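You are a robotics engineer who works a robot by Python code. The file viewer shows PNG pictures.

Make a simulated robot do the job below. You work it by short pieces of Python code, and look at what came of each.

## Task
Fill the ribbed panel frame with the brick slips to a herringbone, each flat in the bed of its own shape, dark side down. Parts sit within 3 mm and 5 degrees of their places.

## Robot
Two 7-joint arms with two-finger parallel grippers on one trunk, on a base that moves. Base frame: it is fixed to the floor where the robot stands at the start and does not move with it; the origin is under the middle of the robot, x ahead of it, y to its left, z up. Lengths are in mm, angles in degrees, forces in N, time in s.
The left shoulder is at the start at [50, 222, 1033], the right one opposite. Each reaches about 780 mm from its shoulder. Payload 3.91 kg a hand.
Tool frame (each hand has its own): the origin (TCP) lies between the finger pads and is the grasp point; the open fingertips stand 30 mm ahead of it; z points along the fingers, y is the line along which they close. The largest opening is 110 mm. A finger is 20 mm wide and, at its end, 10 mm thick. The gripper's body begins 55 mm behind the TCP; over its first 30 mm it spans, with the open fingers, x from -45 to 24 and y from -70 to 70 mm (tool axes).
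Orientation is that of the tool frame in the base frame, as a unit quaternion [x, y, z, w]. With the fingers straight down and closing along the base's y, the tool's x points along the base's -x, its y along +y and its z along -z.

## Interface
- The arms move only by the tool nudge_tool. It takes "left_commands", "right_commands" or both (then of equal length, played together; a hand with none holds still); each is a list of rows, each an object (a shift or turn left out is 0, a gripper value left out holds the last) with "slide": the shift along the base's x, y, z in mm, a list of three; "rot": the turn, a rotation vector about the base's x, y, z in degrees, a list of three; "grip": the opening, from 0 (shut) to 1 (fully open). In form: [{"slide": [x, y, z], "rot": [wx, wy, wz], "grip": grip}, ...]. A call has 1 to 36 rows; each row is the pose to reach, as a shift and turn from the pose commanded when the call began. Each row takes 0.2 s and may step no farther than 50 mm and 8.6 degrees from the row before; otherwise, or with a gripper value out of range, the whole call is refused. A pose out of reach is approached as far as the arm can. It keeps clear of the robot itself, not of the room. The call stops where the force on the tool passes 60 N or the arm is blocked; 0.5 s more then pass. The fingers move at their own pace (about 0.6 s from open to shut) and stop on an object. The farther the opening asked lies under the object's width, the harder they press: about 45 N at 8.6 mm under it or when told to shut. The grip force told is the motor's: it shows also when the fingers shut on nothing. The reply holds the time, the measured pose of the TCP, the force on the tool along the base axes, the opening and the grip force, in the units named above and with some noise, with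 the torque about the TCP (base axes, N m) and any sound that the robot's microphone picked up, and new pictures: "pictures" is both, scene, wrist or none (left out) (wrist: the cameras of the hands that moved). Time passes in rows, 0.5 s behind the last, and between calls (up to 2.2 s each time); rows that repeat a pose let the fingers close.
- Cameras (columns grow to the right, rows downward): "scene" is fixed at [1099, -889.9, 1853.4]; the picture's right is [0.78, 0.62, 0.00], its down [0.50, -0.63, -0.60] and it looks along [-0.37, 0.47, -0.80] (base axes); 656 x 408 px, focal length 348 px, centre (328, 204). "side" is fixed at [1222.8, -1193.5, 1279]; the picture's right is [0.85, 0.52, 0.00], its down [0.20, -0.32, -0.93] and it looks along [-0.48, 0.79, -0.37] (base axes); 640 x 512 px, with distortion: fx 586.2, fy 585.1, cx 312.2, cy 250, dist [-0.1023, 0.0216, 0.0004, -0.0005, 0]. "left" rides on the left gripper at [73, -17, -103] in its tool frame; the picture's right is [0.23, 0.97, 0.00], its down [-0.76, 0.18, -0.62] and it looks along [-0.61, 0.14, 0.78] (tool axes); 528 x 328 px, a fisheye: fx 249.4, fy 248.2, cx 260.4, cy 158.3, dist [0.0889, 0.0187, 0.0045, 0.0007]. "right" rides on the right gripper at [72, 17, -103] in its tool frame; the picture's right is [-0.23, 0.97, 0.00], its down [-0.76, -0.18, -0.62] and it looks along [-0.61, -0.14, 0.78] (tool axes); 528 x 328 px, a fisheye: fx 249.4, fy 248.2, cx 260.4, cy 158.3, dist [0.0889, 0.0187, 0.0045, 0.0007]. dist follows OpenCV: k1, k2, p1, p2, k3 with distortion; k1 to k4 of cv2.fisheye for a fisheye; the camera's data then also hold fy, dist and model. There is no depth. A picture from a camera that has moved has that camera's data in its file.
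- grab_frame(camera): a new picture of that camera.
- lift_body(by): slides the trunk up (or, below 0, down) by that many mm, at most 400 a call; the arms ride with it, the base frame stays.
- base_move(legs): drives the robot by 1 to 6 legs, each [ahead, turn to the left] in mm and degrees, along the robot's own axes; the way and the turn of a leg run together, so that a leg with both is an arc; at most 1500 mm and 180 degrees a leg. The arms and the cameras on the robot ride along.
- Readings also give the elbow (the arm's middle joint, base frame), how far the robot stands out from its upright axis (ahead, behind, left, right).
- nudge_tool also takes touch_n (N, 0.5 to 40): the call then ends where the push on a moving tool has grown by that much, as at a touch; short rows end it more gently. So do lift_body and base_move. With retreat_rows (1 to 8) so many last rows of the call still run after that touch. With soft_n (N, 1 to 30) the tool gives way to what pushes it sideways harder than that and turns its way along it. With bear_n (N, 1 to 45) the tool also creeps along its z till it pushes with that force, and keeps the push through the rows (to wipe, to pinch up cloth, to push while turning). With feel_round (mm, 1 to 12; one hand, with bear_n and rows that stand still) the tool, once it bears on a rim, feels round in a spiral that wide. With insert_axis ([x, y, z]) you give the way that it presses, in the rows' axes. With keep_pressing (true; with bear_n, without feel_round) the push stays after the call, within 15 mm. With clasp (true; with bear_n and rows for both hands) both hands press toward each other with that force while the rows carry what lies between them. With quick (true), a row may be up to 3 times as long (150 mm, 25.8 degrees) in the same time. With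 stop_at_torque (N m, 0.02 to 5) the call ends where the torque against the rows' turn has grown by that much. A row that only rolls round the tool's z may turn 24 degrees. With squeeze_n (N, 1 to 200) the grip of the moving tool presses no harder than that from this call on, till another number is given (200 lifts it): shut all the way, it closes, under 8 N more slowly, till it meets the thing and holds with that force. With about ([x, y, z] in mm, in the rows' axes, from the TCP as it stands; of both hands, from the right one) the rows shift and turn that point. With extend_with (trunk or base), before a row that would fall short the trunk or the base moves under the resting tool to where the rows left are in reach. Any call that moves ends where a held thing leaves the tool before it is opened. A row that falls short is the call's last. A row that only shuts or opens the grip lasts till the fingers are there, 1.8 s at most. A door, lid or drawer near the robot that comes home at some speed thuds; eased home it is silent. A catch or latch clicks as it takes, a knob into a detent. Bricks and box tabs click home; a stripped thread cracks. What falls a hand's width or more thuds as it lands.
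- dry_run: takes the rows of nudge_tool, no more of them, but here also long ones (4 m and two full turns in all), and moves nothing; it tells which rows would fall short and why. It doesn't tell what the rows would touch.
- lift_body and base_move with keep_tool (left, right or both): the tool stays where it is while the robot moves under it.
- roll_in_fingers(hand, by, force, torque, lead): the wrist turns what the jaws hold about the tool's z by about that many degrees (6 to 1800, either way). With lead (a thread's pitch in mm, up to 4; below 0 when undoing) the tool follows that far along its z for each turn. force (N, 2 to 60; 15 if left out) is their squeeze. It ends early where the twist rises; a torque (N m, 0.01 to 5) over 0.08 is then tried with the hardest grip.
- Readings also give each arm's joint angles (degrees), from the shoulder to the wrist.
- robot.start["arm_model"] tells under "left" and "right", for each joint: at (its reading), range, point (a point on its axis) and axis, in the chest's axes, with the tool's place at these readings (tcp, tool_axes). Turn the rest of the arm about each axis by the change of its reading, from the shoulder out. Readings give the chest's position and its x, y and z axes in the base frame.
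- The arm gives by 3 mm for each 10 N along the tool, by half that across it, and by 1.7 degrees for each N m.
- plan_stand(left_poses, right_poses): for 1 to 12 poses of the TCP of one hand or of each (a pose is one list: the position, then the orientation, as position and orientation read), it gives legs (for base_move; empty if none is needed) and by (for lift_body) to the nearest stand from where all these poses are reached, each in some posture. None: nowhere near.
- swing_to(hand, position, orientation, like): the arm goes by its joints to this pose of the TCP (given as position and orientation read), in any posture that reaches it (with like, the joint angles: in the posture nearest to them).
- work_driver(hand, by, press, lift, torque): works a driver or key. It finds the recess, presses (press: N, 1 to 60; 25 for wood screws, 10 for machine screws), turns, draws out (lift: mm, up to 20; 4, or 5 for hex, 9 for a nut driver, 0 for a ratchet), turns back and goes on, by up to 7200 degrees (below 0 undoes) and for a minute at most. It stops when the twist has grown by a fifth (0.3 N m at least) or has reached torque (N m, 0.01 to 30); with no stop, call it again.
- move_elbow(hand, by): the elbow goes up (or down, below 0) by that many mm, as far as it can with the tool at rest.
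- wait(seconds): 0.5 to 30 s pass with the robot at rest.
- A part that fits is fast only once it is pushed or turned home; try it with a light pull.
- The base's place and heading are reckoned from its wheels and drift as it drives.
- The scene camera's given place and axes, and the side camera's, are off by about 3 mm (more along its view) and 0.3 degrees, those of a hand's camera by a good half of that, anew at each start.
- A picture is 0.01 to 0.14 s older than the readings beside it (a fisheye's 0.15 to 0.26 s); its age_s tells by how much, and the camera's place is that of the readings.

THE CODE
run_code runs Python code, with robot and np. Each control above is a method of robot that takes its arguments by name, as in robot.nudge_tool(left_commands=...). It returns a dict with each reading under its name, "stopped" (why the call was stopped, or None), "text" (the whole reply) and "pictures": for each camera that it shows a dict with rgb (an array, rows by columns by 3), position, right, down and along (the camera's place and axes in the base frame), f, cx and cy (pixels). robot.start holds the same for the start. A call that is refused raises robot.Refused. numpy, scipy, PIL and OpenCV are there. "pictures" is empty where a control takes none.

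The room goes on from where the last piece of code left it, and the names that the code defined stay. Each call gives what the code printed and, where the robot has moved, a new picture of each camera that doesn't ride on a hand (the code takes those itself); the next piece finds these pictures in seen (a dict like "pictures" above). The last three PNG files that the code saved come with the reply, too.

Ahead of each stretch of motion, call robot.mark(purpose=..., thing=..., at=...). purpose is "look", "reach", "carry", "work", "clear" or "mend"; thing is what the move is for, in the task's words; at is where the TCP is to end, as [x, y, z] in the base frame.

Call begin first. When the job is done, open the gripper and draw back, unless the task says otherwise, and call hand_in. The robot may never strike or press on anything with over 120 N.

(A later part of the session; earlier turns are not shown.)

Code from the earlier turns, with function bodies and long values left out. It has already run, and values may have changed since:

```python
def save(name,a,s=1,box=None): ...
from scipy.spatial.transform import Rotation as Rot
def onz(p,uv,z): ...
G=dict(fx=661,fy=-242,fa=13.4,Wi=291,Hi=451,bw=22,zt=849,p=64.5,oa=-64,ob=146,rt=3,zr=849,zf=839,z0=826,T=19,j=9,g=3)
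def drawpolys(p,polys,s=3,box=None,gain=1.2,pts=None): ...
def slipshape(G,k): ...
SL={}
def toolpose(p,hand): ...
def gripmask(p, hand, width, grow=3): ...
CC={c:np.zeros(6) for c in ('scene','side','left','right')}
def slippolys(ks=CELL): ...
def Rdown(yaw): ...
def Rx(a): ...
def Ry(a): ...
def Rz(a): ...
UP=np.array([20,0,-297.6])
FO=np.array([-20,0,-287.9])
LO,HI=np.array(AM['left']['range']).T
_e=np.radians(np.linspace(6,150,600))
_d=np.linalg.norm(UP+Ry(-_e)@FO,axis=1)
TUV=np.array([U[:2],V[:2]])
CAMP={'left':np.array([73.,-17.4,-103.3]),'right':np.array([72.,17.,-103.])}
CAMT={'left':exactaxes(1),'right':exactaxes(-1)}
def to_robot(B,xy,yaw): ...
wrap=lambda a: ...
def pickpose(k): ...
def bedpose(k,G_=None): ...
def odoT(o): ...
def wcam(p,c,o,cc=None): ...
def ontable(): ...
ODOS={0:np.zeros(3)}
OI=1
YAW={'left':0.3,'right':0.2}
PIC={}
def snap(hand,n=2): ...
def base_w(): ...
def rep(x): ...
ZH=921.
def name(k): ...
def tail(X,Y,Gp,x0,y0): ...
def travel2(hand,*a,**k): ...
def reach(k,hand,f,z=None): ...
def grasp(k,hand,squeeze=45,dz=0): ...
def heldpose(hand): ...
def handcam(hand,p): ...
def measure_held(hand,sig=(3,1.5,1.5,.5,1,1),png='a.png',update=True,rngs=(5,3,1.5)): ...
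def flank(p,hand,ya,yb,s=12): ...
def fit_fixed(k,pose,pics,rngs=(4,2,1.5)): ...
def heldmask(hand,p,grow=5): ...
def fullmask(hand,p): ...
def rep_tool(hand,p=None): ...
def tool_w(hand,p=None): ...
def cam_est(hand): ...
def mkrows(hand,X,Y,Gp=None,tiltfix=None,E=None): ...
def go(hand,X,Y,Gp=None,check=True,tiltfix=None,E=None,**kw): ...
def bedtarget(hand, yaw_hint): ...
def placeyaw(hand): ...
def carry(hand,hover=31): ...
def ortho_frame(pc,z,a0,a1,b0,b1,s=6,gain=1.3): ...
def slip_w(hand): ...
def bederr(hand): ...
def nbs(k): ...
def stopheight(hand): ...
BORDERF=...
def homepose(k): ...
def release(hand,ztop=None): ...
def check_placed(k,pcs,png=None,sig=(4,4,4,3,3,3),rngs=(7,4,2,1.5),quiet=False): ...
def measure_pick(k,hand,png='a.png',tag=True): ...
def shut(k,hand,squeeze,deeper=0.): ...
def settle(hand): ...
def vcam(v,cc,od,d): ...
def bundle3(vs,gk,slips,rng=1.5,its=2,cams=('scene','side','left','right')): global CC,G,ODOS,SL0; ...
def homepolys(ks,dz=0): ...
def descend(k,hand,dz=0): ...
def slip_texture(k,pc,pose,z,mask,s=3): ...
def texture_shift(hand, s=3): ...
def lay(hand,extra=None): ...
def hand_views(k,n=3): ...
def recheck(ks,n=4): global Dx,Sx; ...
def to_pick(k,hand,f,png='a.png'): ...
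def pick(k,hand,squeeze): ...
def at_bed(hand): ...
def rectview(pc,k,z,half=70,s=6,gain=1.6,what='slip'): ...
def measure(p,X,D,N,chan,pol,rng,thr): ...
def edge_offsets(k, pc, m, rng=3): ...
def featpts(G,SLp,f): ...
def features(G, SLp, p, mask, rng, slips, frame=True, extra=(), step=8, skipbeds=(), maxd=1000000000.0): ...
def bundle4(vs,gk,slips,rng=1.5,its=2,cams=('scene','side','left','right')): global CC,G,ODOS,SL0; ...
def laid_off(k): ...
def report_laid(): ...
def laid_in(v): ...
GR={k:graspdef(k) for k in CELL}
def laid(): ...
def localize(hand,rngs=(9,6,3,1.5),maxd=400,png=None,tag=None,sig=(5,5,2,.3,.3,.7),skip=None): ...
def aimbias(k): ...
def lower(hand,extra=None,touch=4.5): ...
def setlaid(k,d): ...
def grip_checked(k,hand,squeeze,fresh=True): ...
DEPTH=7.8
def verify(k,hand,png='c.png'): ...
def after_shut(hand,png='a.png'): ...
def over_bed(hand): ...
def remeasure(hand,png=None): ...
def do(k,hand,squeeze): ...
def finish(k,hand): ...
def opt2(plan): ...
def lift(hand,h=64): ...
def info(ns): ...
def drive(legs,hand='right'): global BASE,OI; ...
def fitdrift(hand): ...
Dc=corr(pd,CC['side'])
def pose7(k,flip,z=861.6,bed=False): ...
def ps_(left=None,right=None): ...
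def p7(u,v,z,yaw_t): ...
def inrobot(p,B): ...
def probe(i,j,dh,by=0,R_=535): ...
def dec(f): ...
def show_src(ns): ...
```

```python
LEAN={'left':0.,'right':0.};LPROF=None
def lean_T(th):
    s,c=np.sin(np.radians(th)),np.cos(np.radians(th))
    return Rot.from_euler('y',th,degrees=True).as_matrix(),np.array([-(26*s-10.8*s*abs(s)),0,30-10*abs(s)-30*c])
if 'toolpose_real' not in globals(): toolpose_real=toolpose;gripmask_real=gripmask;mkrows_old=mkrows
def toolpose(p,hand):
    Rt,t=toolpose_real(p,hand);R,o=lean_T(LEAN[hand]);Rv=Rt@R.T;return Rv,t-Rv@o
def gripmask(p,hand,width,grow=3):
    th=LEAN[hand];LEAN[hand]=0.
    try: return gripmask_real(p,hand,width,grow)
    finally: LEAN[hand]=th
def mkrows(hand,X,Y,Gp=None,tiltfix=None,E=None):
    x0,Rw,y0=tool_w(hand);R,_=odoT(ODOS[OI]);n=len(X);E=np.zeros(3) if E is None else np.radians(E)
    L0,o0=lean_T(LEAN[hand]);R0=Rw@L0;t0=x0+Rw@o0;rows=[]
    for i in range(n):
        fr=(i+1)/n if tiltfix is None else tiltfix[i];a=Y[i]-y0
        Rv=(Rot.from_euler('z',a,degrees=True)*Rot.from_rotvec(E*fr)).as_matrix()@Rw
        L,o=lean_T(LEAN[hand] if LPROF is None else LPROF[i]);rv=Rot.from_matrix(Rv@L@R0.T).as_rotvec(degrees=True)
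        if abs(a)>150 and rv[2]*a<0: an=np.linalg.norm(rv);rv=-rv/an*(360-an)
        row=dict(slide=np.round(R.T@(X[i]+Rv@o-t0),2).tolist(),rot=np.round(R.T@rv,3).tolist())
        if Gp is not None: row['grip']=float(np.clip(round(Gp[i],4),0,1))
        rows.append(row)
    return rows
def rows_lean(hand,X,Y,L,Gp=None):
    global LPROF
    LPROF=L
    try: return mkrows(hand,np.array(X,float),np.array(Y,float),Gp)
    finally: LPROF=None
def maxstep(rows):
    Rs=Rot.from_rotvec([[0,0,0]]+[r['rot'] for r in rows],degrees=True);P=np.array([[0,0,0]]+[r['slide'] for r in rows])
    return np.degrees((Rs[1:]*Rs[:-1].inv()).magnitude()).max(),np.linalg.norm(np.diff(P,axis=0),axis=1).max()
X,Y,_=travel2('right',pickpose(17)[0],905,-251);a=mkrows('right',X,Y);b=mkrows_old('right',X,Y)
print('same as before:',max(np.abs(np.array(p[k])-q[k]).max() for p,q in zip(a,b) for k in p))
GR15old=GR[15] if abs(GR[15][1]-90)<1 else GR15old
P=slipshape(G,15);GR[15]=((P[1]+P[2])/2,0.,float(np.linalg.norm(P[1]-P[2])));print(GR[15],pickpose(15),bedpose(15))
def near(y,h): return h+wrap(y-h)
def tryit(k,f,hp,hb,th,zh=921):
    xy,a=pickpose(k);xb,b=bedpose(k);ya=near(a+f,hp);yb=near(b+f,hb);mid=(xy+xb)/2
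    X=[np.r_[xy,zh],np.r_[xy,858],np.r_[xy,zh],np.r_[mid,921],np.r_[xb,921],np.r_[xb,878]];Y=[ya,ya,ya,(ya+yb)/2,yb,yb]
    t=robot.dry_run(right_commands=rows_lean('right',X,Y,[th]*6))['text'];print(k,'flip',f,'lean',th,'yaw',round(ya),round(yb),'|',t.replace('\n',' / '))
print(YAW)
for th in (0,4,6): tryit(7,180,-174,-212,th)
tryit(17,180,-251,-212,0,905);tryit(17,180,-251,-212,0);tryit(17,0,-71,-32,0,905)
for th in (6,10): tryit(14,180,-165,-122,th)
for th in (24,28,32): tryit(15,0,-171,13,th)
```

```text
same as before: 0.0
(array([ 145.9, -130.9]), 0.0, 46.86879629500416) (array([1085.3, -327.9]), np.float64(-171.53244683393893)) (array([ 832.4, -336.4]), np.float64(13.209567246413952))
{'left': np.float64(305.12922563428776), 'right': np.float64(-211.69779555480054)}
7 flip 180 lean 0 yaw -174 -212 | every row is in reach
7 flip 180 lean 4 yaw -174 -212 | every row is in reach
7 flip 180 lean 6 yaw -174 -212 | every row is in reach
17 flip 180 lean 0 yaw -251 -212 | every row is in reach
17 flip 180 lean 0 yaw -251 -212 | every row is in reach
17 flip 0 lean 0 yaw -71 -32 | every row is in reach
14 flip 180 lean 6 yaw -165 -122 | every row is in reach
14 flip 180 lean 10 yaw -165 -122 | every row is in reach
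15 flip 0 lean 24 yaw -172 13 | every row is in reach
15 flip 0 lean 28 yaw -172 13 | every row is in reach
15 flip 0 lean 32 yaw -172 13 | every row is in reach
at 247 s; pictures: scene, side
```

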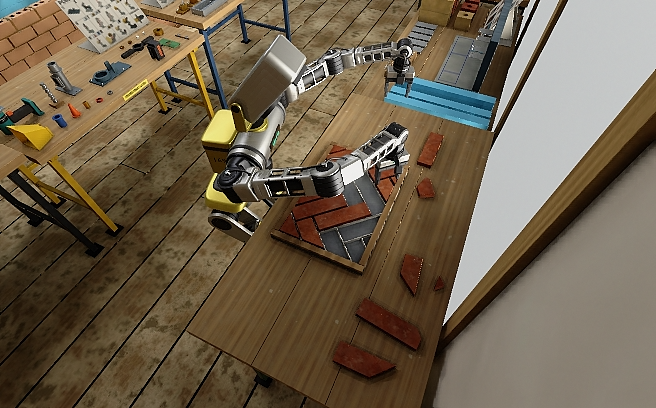

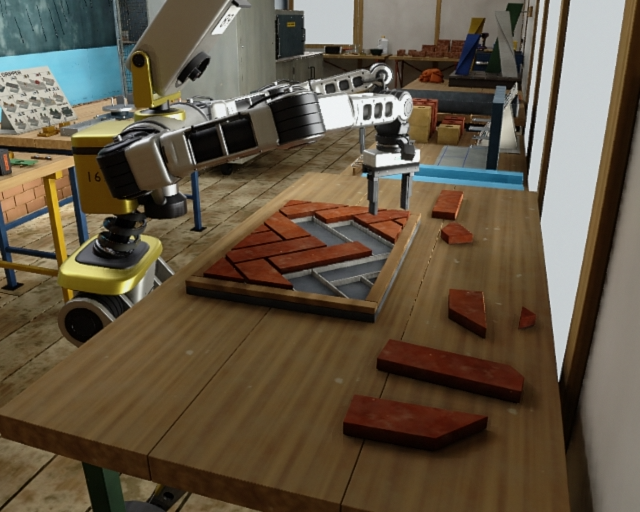

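```python
def reach_lean(k,hand,f,hint,th,z=None,extra=24,wmax=8.0):
    global LPROF
    xy,a=pickpose(k);y=near(a+f,hint);z=z or ZH;th0=LEAN[hand]
    while True:
        X,Y,Gp=travel2(hand,xy,z,y,grip=(GR[k][2]+extra)/110,wmax=wmax)
        x0=tool_w(hand)[0];s=np.cumsum(np.linalg.norm(np.diff(np.vstack([x0,X]),axis=0),axis=1));L=th0+(th-th0)*s/s[-1]
        ms=maxstep(rows_lean(hand,X,Y,L,Gp))
        if ms[0]<8.4 and ms[1]<48: break
        wmax-=.3
    robot.mark(purpose='reach',thing=name(k),at=rep(np.r_[xy,G['z0']+G['T']+30-DEPTH]))
    LPROF=L
    try: go(hand,X,Y,Gp)
    finally: LPROF=None
    LEAN[hand]=float(th)
def to_pick_lean(k,hand,f,hint,th,png='b.png',**kw):
    reach_lean(k,hand,f,hint,th,**kw);settle(hand);return measure_pick(k,hand,png)
DEPTH=8.2
to_pick_lean(7,'right',180,-174,5,z=928)
```

```text
right 18 rows t=251.3 aim [1034.3 -528.1  928.  -173.7] reported [1037.5 -529.5  929.8] -173.6 [4.94 0.52] F [0.9, -0.5, -0.4] w 82.3 0.3 q [ 105   44 -106   34  -80   91   11] elb z 1086.4  stops so far: 1
  seen at [1035.4 -530.   929.8] -173.47 tilt [ 0.04 -0.1 ] | vs reported [-4.18 -0.8   0.69 -0.06 -0.07  0.11] sd [0.12 0.07 0.13 0.04] n 291 med 0.3
  slip 7 vs model [-0.46 -0.17  0.35] sd [0.19 0.06 0.08] edges [64  0  0 70 22] med 0.42 | in hand frame [ 1.34 -1.94  0.15] depth -60.36
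at 252 s; pictures: scene, side, b.png
```

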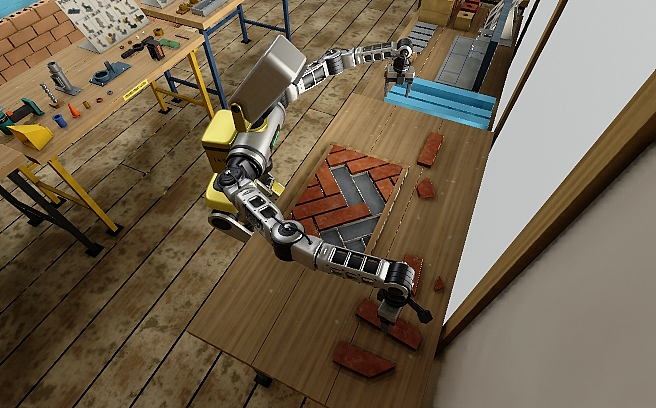

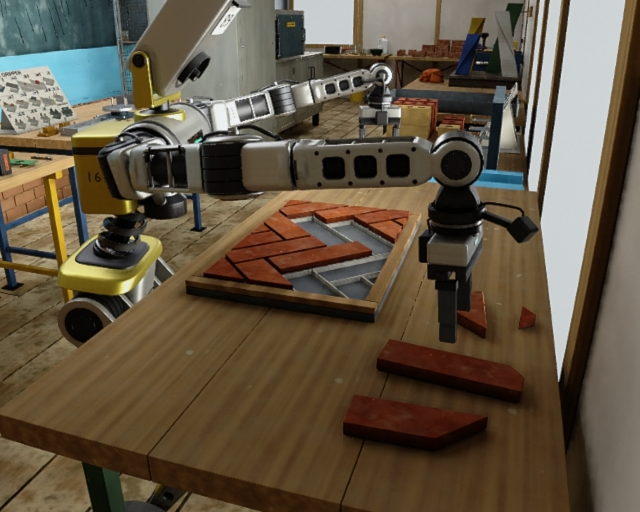

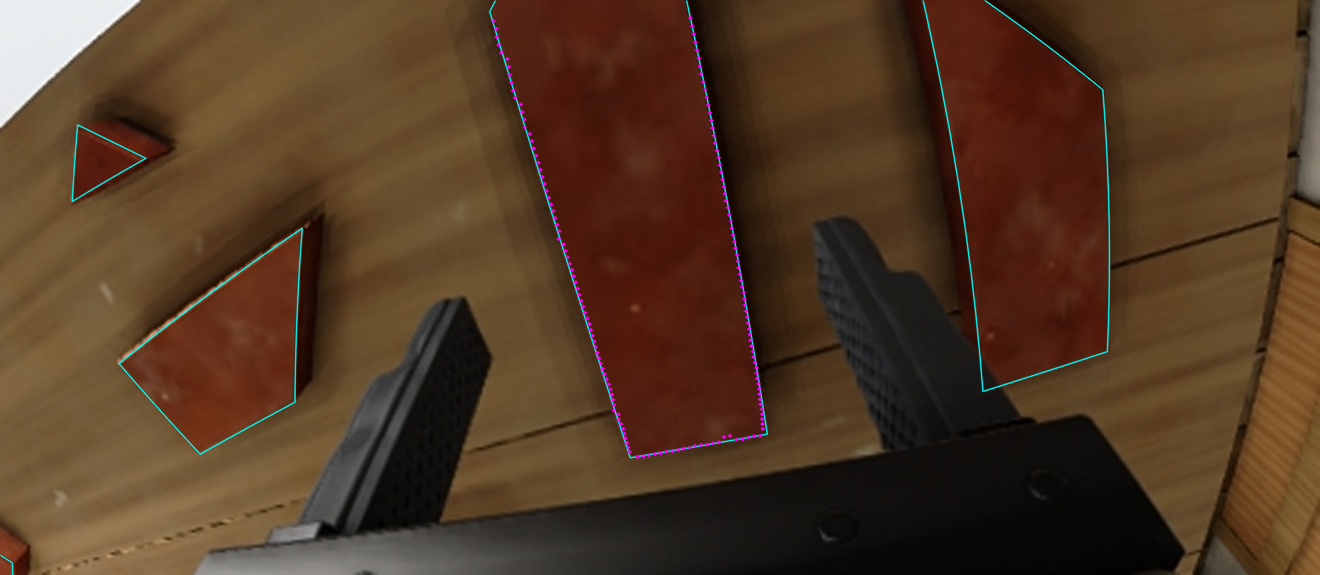

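```python
pick(7,'right',18)
```

```text
right 6 rows t=253.3 aim [1033.8 -528.2  861.2 -173.3] reported [1035.7 -528.7  861.1] -173.6 [-0.1   0.12] F [0.0, -0.5, -0.2] w 80.7 0.1 q [  98   47 -106   41  -80   83   14] elb z 1058.8  stops so far: 1
  seen at [1033.7 -529.5  860.7] -173.42 tilt [ 0.   -0.01] | vs reported [-1.98 -0.78 -0.41 -0.13 -0.1   0.2 ] sd [0.11 0.06 0.09 0.03] n 247 med 0.28
  slip 7 vs model [-0.02  0.07 -0.11] sd [2.98 0.35 0.08] edges [45  0  0 52] med 0.49 | in hand frame [-0.23 -1.27 -0.  ] depth 8.74
  shut t=254.9 w 56.9 of 56.8 17.1 F [-0.2, 0.8, -0.7] [0.01, 0.01, 0.0] predicted in hand [ -0.23   0.   -21.26   0.    -0.     0.  ] 
  seen at [1033.7 -528.6  859.6] -173.4 tilt [-0.05  0.02] | vs reported [-2.02 -0.37 -1.47 -0.12 -0.05  0.2 ] sd [0.11 0.17 0.11 0.04] n 186 med 0.23
  by the table [ -0.17   0.1  -20.2    0.     0.04   0.  ] depth 9.8
  in hand [ -0.17   0.04 -20.45   0.04  -0.01   0.01] sd [0.7  0.06 0.13 0.1  0.1  0.06] edges [35  0  0 37] med 0.51
  texture: in-hand x -0.55 y 0.04 corr 0.93
at 255 s; pictures: scene, side, a.png
```

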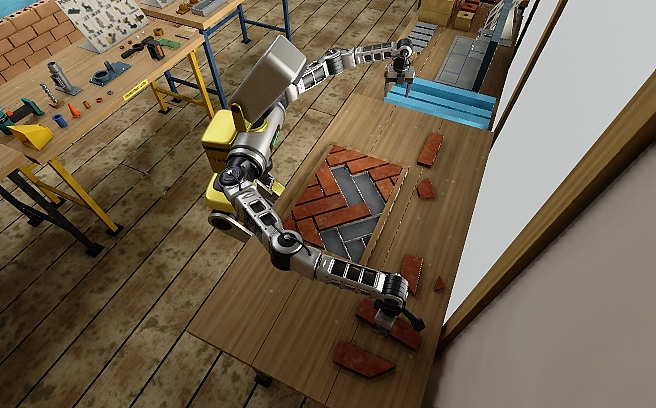

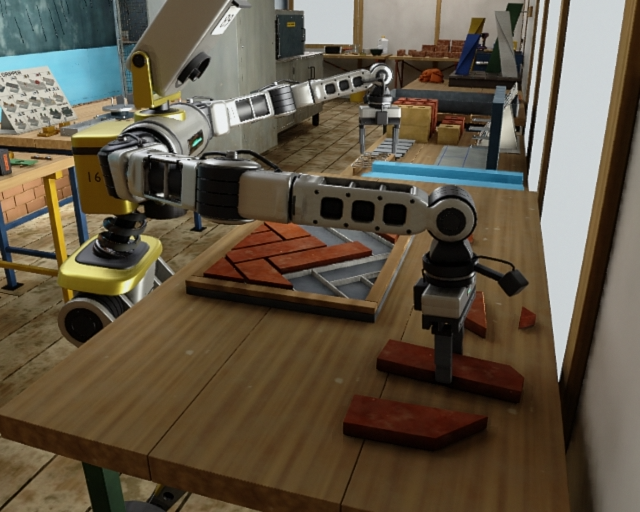

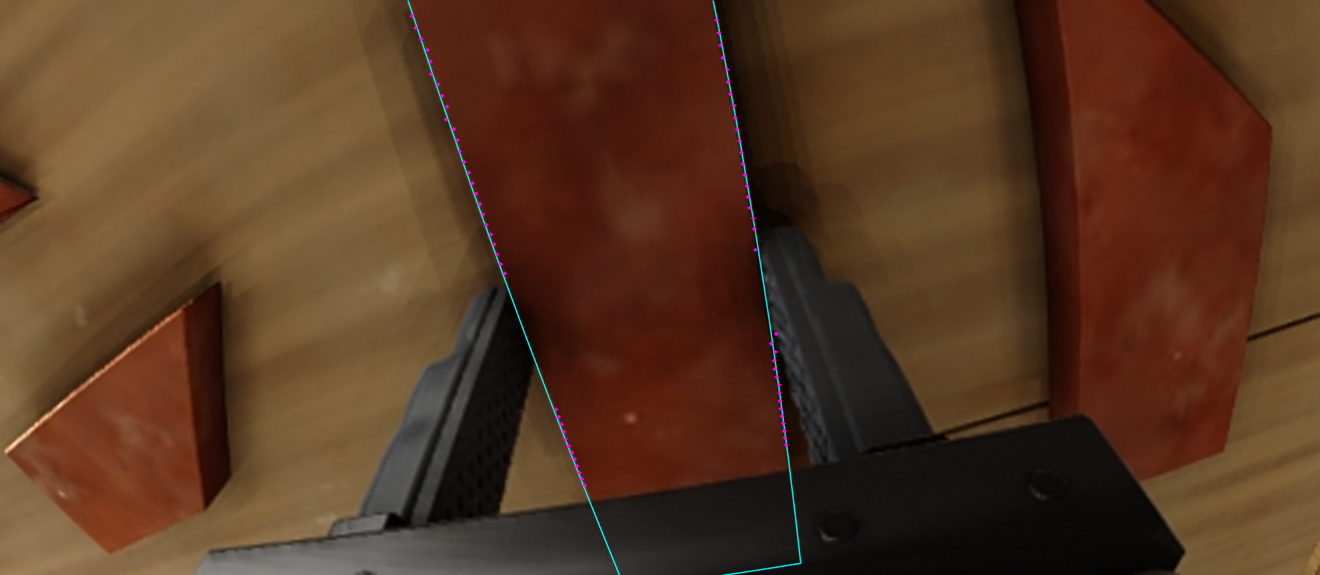

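```python
print(placeyaw('right'));carry('right');finish(7,'right')
```

```text
-211.8034279571406
  right 21 rows t=259.4 aim [ 715.8 -165.2  907.4 -211.8] reported [ 719.  -163.7  907.9] -212.0 [ 0.06 -0.06] F [-0.5, 0.6, -3.9] w 56.9 17.5 q [ 110   12 -105   85  -73   85  130] elb z 1131.1  stops so far: 1
  in hand [ -0.17  -0.43 -20.53   0.01  -0.14   0.04] sd [0.7  0.06 0.15 0.12 0.28 0.06] edges [41  0  0 12] med 0.39
  texture: in-hand x -0.58 y -0.1 corr 0.93
  seen at [ 715.8 -161.7  907.7] -212.03 tilt [-0.   -0.21] | vs reported [-3.16  1.83  0.04 -0.14  0.07 -0.1 ] sd [0.06 0.09 0.08 0.03] n 430 med 0.24
  F [0.3, 0.1, -3.9] w 56.9 off bed [ 0.59  3.64 31.26] -0.2 slip tilt [0.12 0.15]
  stop height 9.5 neighbours [6]
  right 7 rows t=261.8 aim [ 714.8 -165.4  886.1 -211.8] reported [ 718.5 -167.6  887.1] -211.9 [0.04 0.08] F [0.5, 0.2, -4.1] w 56.9 16.7 q [ 109   13 -107   87  -74   82  131] elb z 1125.1  stops so far: 1
  in hand [ -0.58  -0.32 -20.59   0.03  -0.09  -0.04] sd [0.7  0.05 0.12 0.12 0.2  0.06] edges [41  0  0 35] med 0.16
  seen at [ 714.7 -166.8  886. ] -212.01 tilt [-0.05 -0.2 ] | vs reported [-3.86  0.67 -1.08 -0.28  0.09 -0.07] sd [0.05 0.07 0.07 0.02] n 406 med 0.23
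  off bed [-0.65 -1.56  9.53] -0.26 slip tilt [0.14 0.17] stop height 9.4
  right 6 rows t=263.6 aim [ 714.7 -166.8  921.  -212. ] reported [ 717.6 -166.3  922.5] -212.0 [ 0.07 -0.04] F [0.0, -0.3, 0.7] w 68.7 0.1 q [ 112   13 -105   86  -71   86  130] elb z 1142.2  stops so far: 1
  seen at [ 713.7 -165.9  922.1] -212.01 tilt [ 0.  -0.2] | vs reported [-3.97  0.23 -0.37 -0.16  0.07 -0.  ] sd [0.05 0.06 0.08 0.02] n 516 med 0.21
  slip 7 off its place (x y z, tilt tilt yaw) [ 0.07  0.16 -0.   -0.    0.   -0.62] sd [2.55 1.58 0.01 0.01 0.01 0.06] edges [61  0  0 68] med 0.19
at 264 s; pictures: scene, side, b.png, a.png, c.png
```

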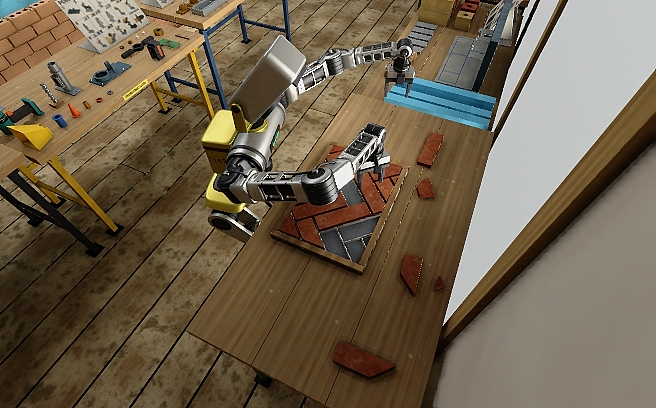

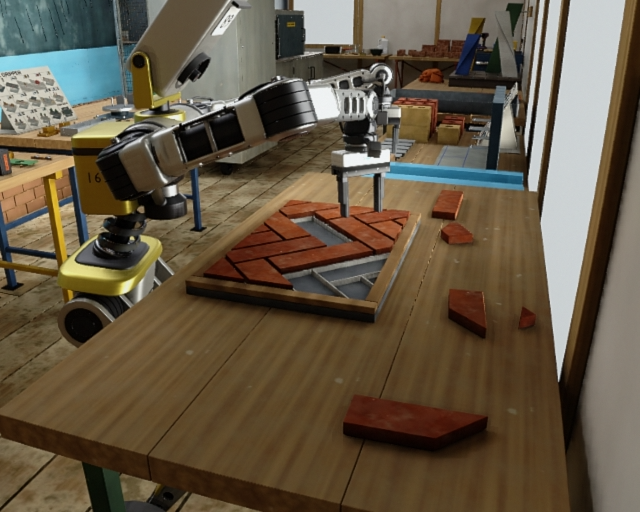

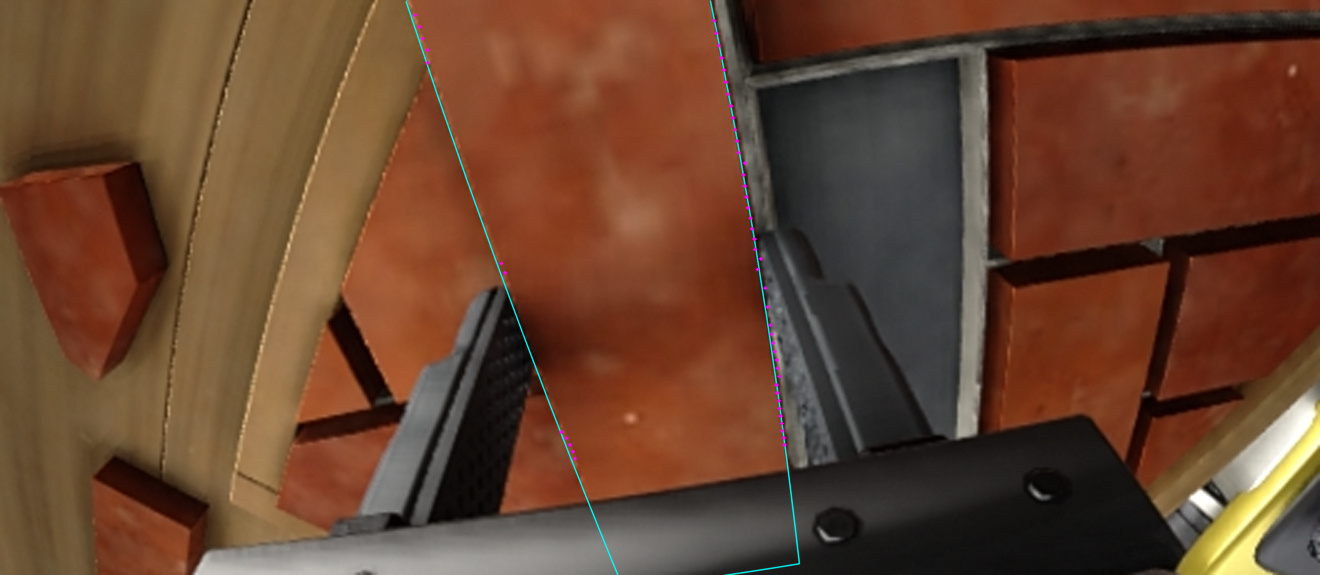

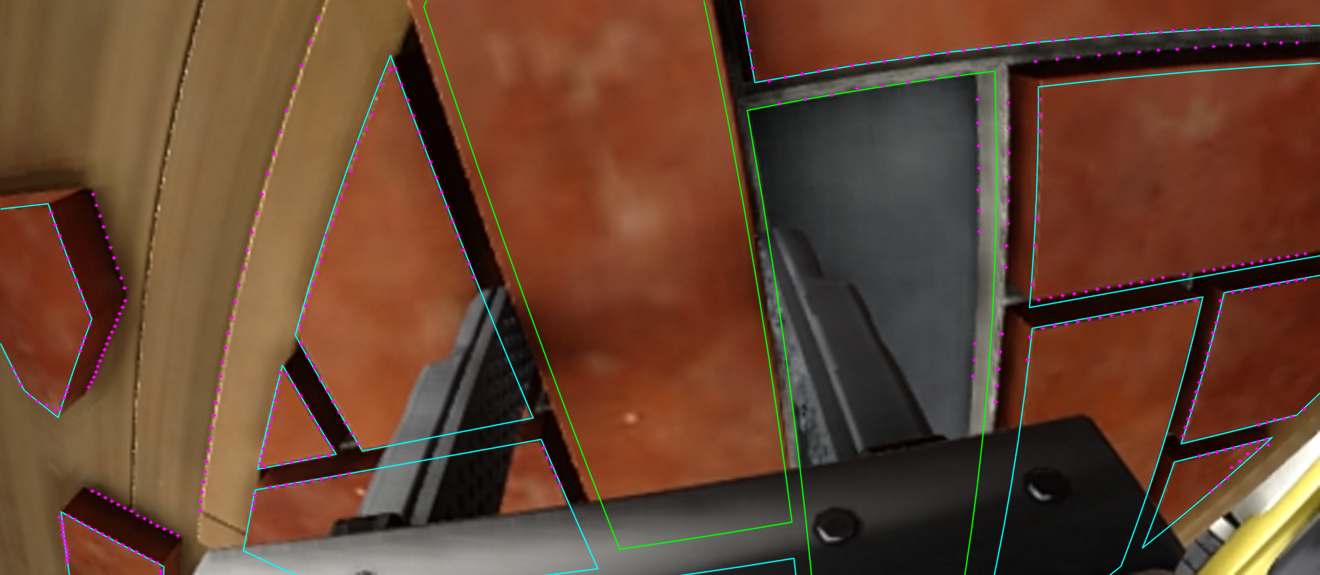

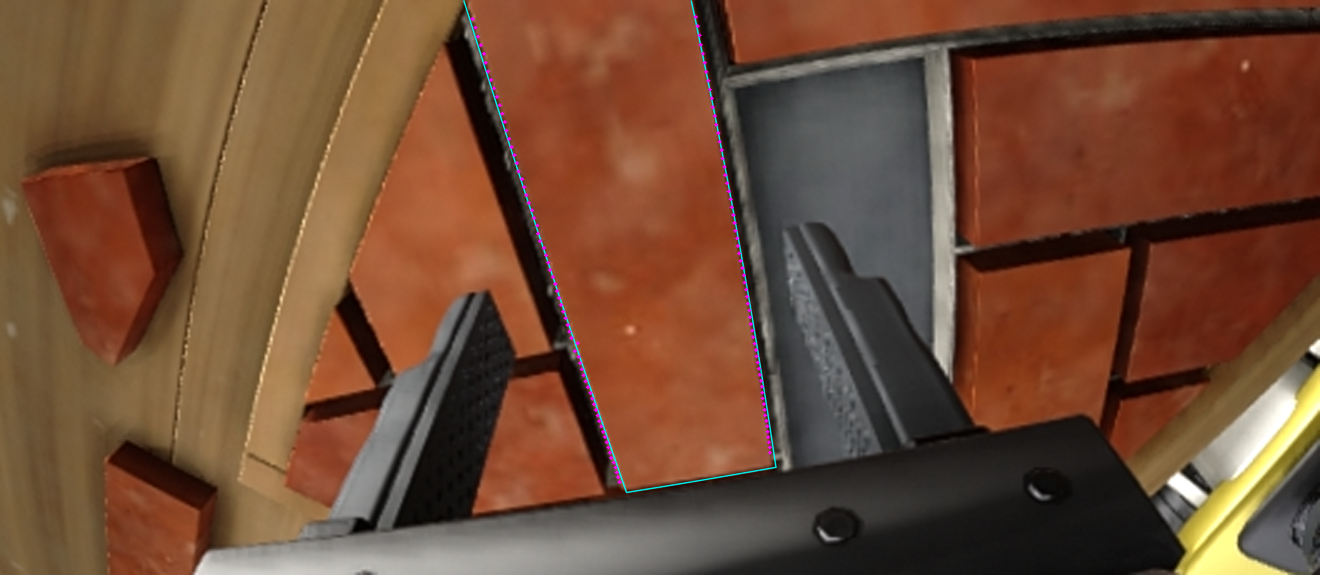

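```python
recheck([7]);DEPTH=7.8
to_pick_lean(17,'right',180,-251,0,z=906)
```

```text
slip 7 off its place (x y z, tilt tilt yaw) [-0.37  0.55 -0.84 -0.1   0.14 -0.59] sd [0.72 0.46 0.19 0.33 0.27 0.06] edges [128  10   5  90   2] med 0.12
  right 14 rows t=266.8 aim [ 998.  -343.   906.  -251.1] reported [1001.8 -348.7  904.5] -250.5 [-1.64  4.77] F [-0.2, 0.0, 0.1] w 80.8 0.0 q [ 100   20 -109   24  -72   92  101] elb z 1078.1  stops so far: 1
  seen at [ 998.2 -344.8  905.7] -250.79 tilt [0.1  0.26] | vs reported [-2.71  2.    0.32  0.21 -0.06 -0.28] sd [0.1  0.16 0.19 0.06] n 203 med 0.28
  slip 17 vs model [ 0.09 -0.04 -0.88] sd [0.08 0.13 0.11] edges [28 12 50 22] med 0.28 | in hand frame [ 1.65 -0.46 -1.14] depth -36.27
at 267 s; pictures: scene, side, b.png
```

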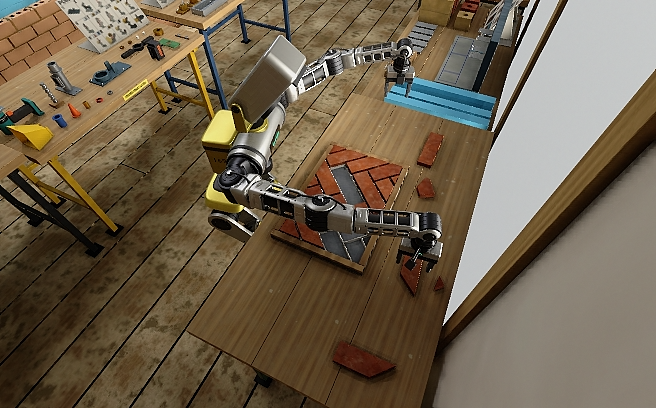

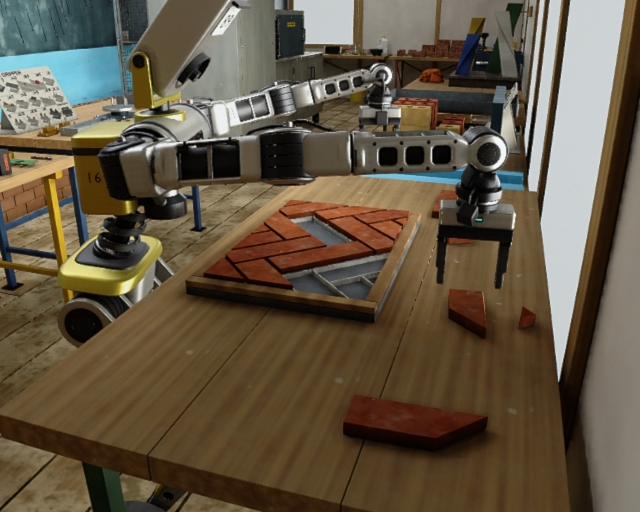

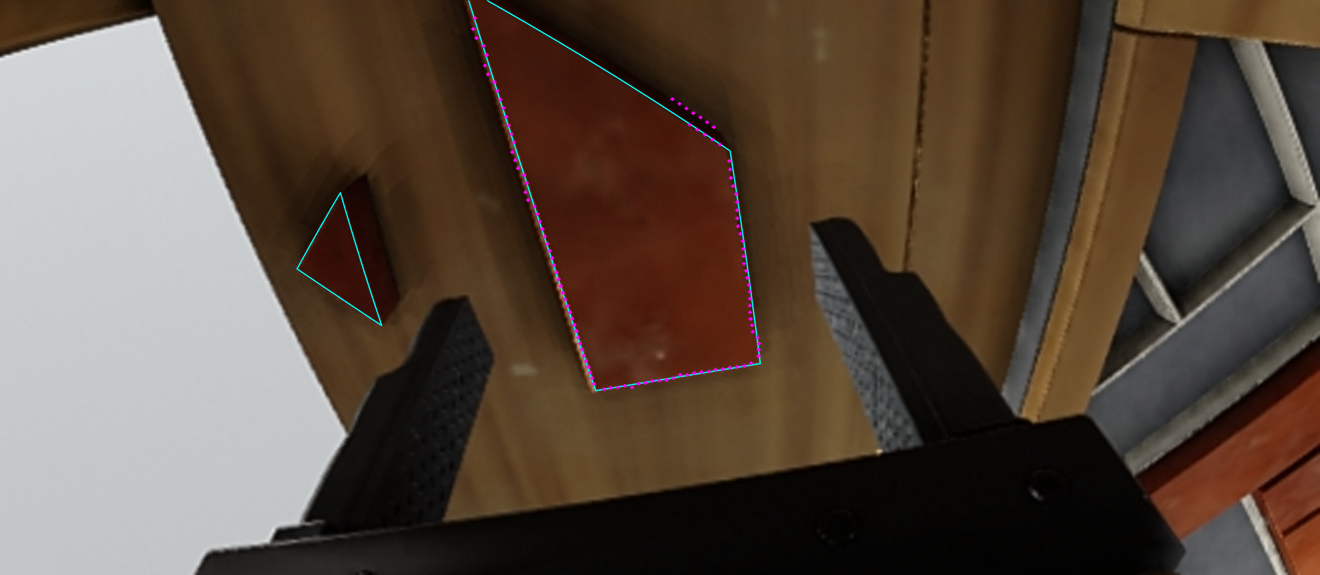

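```python
SL[17][2]+=0.7
pick(17,'right',15);print(placeyaw('right'));carry('right');over_bed('right')
```

```text
right 6 rows t=268.8 aim [ 998.2 -343.2  861.6 -251.2] reported [1002.2 -342.6  862.8] -251.0 [-0.   -0.12] F [0.7, -0.7, -0.1] w 80.8 0.1 q [  96   21 -109   26  -73   88  103] elb z 1056.9  stops so far: 1
  seen at [ 998.9 -342.5  863.8] -251.37 tilt [ 0.2  -0.09] | vs reported [-3.26  0.13  1.07  0.02 -0.2  -0.34] sd [0.08 0.18 0.15 0.09] n 135 med 0.3
  slip 17 vs model [-0.04 -0.26 -0.65] sd [0.07 0.15 0.08] edges [27  0 50 22] med 0.22 | in hand frame [-0.66  1.   -0.52] depth 5.59
  shut t=270.7 w 56.8 of 56.8 12.6 F [0.0, -0.4, 1.0] [0.05, -0.03, -0.06] predicted in hand [ -0.6    0.   -24.41   0.    -0.15   0.  ] 
  seen at [1000.4 -342.2  861.9] -251.26 tilt [-0.22 -0.06] | vs reported [-1.68  0.56 -0.92  0.08  0.15 -0.21] sd [0.27 0.19 0.15 0.11] n 76 med 0.17
  by the table [ -0.43   0.1  -22.49   0.     0.01   0.  ] depth 7.5
  in hand [ -1.16   0.37 -22.59   0.01   0.01  -0.04] sd [0.21 0.08 0.14 0.1  0.1  0.06] edges [16  0 35 22] med 0.29
  texture: in-hand x -0.89 y 0.37 corr 0.87
-211.75023578293656
  right 15 rows t=274.0 aim [ 744.1 -420.5  909.5 -211.8] reported [ 745.6 -422.5  908.9] -211.9 [ 0.37 -0.13] F [-0.2, -0.5, -3.1] w 56.8 11.9 q [ 120   65 -111  123  -77   89  115] elb z 1098.4  stops so far: 1
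  in hand [ -0.84  -0.15 -22.71   0.04  -0.34  -0.18] sd [0.12 0.09 0.14 0.12 0.24 0.07] edges [20 29 28  1] med 0.34
  texture: in-hand x -0.93 y 0.51 corr 0.85
  seen at [ 742.  -421.7  908.6] -211.87 tilt [ 0.36 -0.15] | vs reported [-3.62  0.84 -0.34 -0.04 -0.    0.05] sd [0.15 0.11 0.2  0.05] n 170 med 0.13
  F [-0.5, 0.7, -1.1] w 56.8 off bed [-1.86 -0.63 30.03] -0.26 slip tilt [-0.06  0.  ]
at 275 s; pictures: scene, side, b.png, a.png
```

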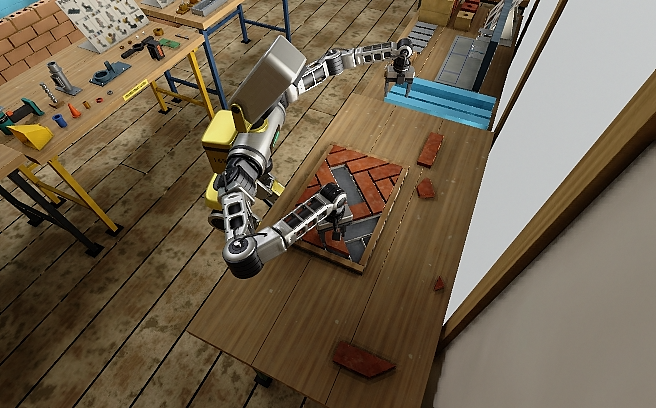

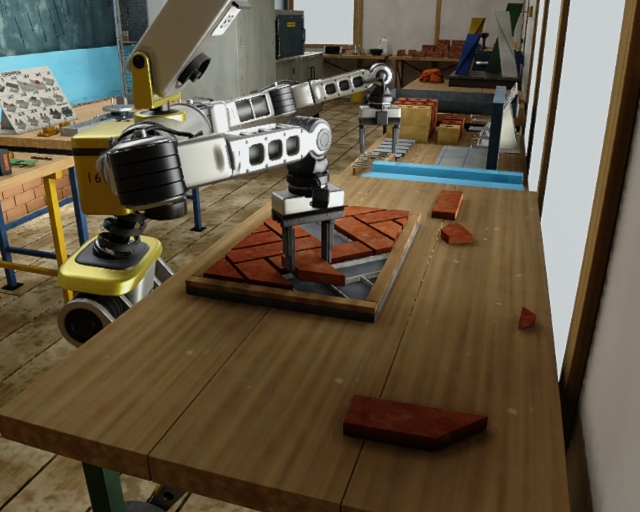

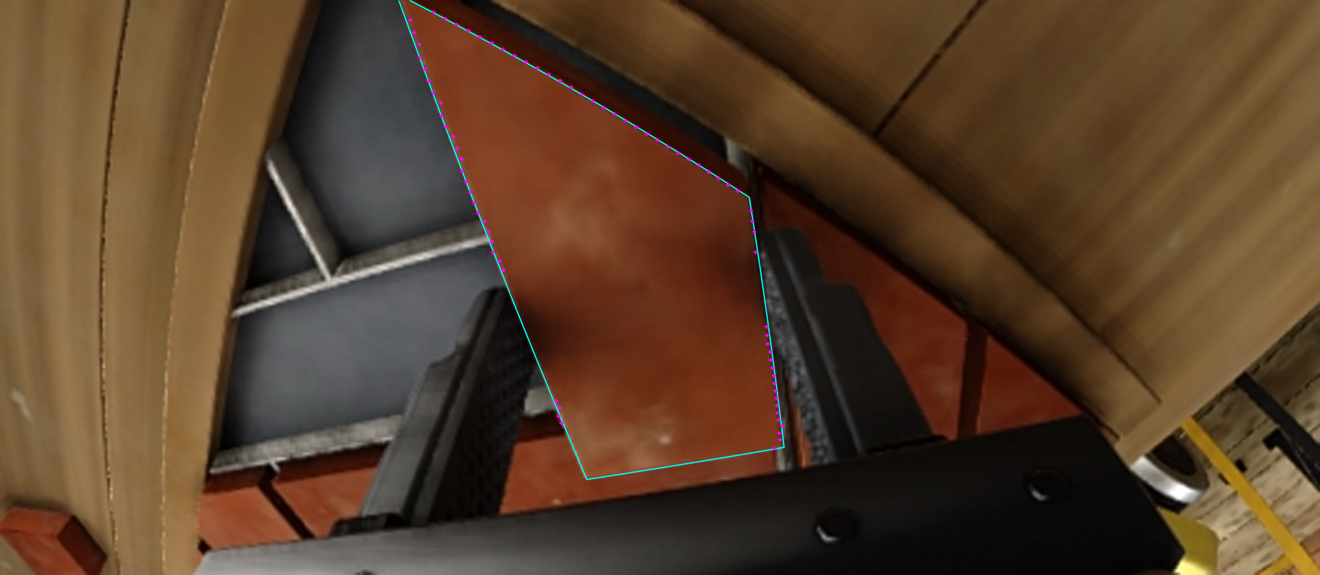

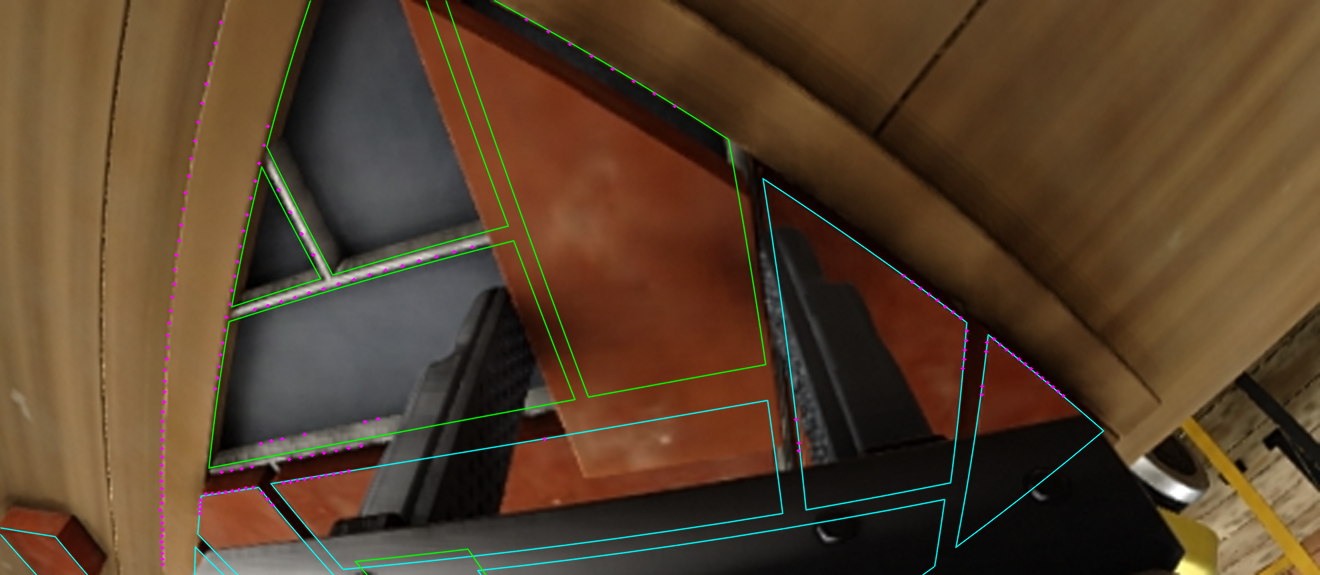

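```python
lay('right');recheck([17,7])
```

```text
stop height 7.3 neighbours [18]
  right 7 rows t=276.3 aim [ 743.8 -420.6  886.1 -211.6] reported [ 747.2 -420.9  886.3] -211.4 [ 0.33 -0.06] F [-0.1, -0.1, -2.4] w 56.8 12.5 q [ 117   65 -112  123  -80   86  115] elb z 1092.3  stops so far: 1
  in hand [ -0.9   -0.2  -22.66   0.02  -0.53  -0.2 ] sd [0.11 0.08 0.14 0.12 0.24 0.07] edges [20 29 36] med 0.3
  seen at [ 743.9 -419.7  886.7] -211.35 tilt [ 0.28 -0.12] | vs reported [-3.33  1.22  0.41 -0.06  0.04  0.06] sd [0.17 0.16 0.21 0.06] n 139 med 0.1
  off bed [-0.12  1.49  8.11] 0.24 slip tilt [ 0.18 -0.14] stop height 7.3
  right 6 rows t=278.5 aim [ 743.9 -419.7  921.  -211.3] reported [ 747.1 -420.   923. ] -211.5 [0.33 0.  ] F [0.4, 0.3, 0.0] w 68.7 0.0 q [ 120   65 -109  122  -75   91  114] elb z 1102.6  stops so far: 1
  seen at [ 743.5 -420.5  920.7] -211.37 tilt [ 0.27 -0.14] | vs reported [-3.71 -0.72 -2.35 -0.14  0.05  0.1 ] sd [0.1  0.08 0.19 0.04] n 251 med 0.14
  slip 17 off its place (x y z, tilt tilt yaw) [ 0.61 -0.14  0.    0.    0.    0.07] sd [0.11 0.07 0.01 0.01 0.01 0.1 ] edges [25 25 49 15] med 0.24
  slip 17 off its place (x y z, tilt tilt yaw) [ 0.54 -0.15 -0.34  0.77  0.38  0.29] sd [0.13 0.08 0.16 0.36 0.28 0.12] edges [51 56 96 28] med 0.24
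  slip 7 off its place (x y z, tilt tilt yaw) [ 0.13  0.25 -0.81 -0.22  0.21 -0.6 ] sd [0.68 0.44 0.2  0.33 0.33 0.07] edges [121  10   7  89   3] med 0.12
at 279 s; pictures: scene, side, a.png, c.png
```

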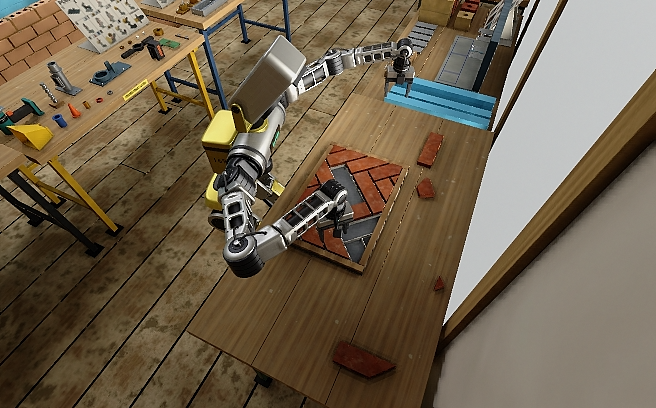

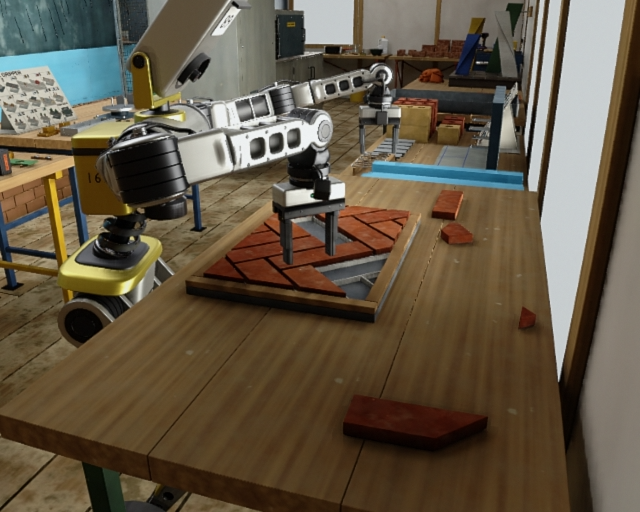

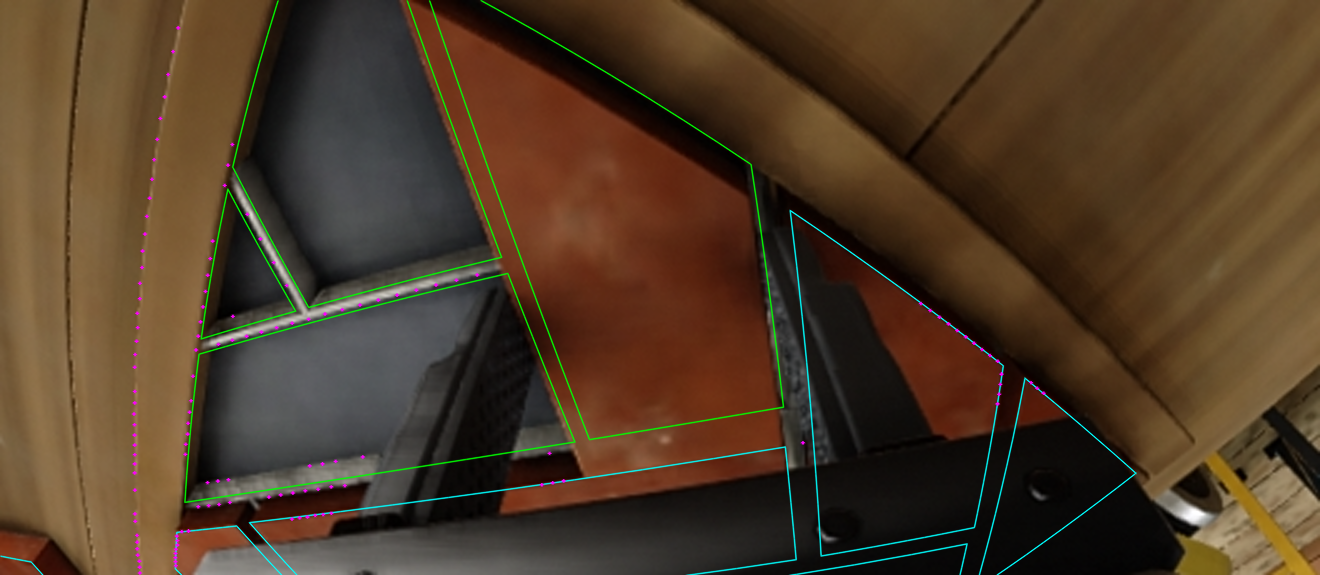

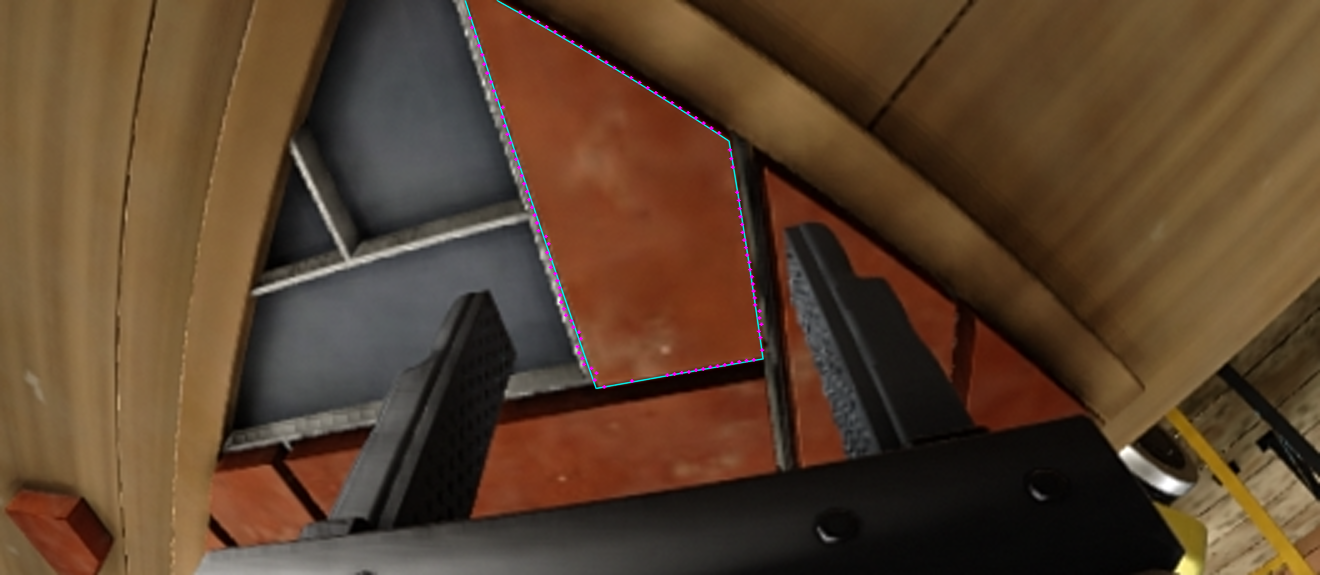

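```python
for uv in ((538,192),(553,350),(567,500)):
    X=onz(Dc,np.array(uv,float),820.3);print('far edge',TUV@X[:2])
print('15 grasp',TUV@pickpose(15)[0])
def aik_R(hand,x,Rt,cz=1036.,psi=np.radians(np.arange(0,121,10.))):
    # x,Rt: real tool in robot frame
    x=np.array(x,float);Mx=np.diag([1.,-1,1]);W_=Rt@Rdown(0).T
    wr=x-190*Rt[:,2]
    if hand=='right': wr=wr*[1,-1,1];W_=Mx@W_@Mx
    w=wr-[50,222.2,cz];d=np.linalg.norm(w)
    if d>586.8: return d,None
    e=np.interp(-d,-_d,_e);w0=UP+Ry(np.array(-e))@FO
    a=w/d;up=np.array([0,0,1.])-a[2]*a;up/=np.linalg.norm(up);out=np.cross(up,a)
    a0=w0/d;b0=UP-(UP@a0)*a0;b0/=np.linalg.norm(b0);M0=np.stack([a0,b0,np.cross(a0,b0)],1)
    b=np.cos(psi)[:,None]*up+np.sin(psi)[:,None]*out;aa=np.broadcast_to(a,b.shape)
    R3=np.stack([aa,b,np.cross(aa,b)],2)@M0.T
    z=R3[:,:,2];j2=np.arcsin(-z[:,1]);j1=np.arctan2(-z[:,0],z[:,2]);j1=np.where(j1<-2,j1+2*np.pi,j1)
    M=np.swapaxes(Ry(-j1)@Rx(j2),1,2)@R3;j3=np.arctan2(M[:,1,0],M[:,0,0])
    R4=R3@Ry(np.array(-e));W=np.swapaxes(R4,1,2)@W_
    j6=np.arccos(np.clip(W[:,2,2],-1,1));j5=np.arctan2(-W[:,1,2],-W[:,0,2])
    M=np.swapaxes(Rz(j5)@Ry(-j6),1,2)@W;j7=np.arctan2(M[:,1,0],M[:,0,0])
    return d,np.c_[np.degrees(psi),np.degrees(np.stack([j1,j2,j3,np.full_like(j1,e),j5,j6,j7],1)),(R3@UP)[:,2]+cz]
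def realpose(xy,z,yaw,th):
    xr,yr=to_robot(base_w(),xy,yaw);L,o=lean_T(th);Rv=Rdown(yr);return np.r_[xr,z]+Rv@o,Rv@L
for th in (27,):
  for nm,(xy,a),z in (('pick',pickpose(15),905),('pick',pickpose(15),857),('bed',bedpose(15),910),('bed',bedpose(15),878)):
    d,q=aik_R('right',*realpose(xy,z,a,th));print(th,nm,z,round(d));print(q[[2,4,6,8]].round().astype(int))
```

```text
far edge [1037.9  234. ]
far edge [1029.7 -642.1]
far edge [1029.7 -949.6]
15 grasp [ 980.5 -569.2]
27 pick 905 569
[[  20  111   14 -164   36  -30   51   21 1123]
 [  40  108   20 -144   36  -53   55   27 1110]
 [  60  104   24 -123   36  -74   61   31 1092]
 [  80   98   26 -102   36  -93   67   31 1068]]
27 pick 857 568
[[  20  107   15 -163   37  -32   46   23 1101]
 [  40  104   20 -144   37  -55   51   29 1088]
 [  60   99   24 -123   37  -76   56   33 1069]
 [  80   93   27 -101   37  -95   63   33 1045]]
27 bed 910 520
[[  20  125   13 -165   63  -12   90 -160 1186]
 [  40  120   22 -146   63  -29   94 -150 1163]
 [  60  112   30 -126   63  -45  100 -141 1127]
 [  80  101   34 -102   63  -60  108 -134 1082]]
27 bed 878 518
[[  20  122   13 -165   64  -13   86 -160 1172]
 [  40  117   23 -146   64  -30   90 -150 1148]
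 [  60  109   30 -125   64  -46   97 -141 1111]
 [  80   98   34 -102   64  -62  105 -135 1066]]
at 279 s; pictures: none, as the robot has not moved
```

```python
DEPTH=12.5
reach_lean(15,'right',0,-171,27,z=900);settle('right');snap('right',4)
pc=wcam(PIC['right'],'right',ODOS[OI])
save('b.png',drawpolys(pc,slippolys(ontable()),2.5,None,1.6));print(tool_w('right'))
```

```text
right 14 rows t=281.6 aim [1085.3 -327.9  900.  -171.5] reported [1080.4 -329.2  902.7] -171.8 [26.8   3.89] F [0.4, 0.2, -0.4] w 69.8 0.0 q [  98   24 -105   32  -89   66   30] elb z 1072.8  stops so far: 1
(array([1089.7, -327.7,  901.3]), array([[ 1. ,  0.1,  0. ],
       [ 0.1, -1. ,  0. ],
       [ 0. , -0. , -1. ]]), np.float64(-171.75007389476932))
at 282 s; pictures: scene, side, b.png
```

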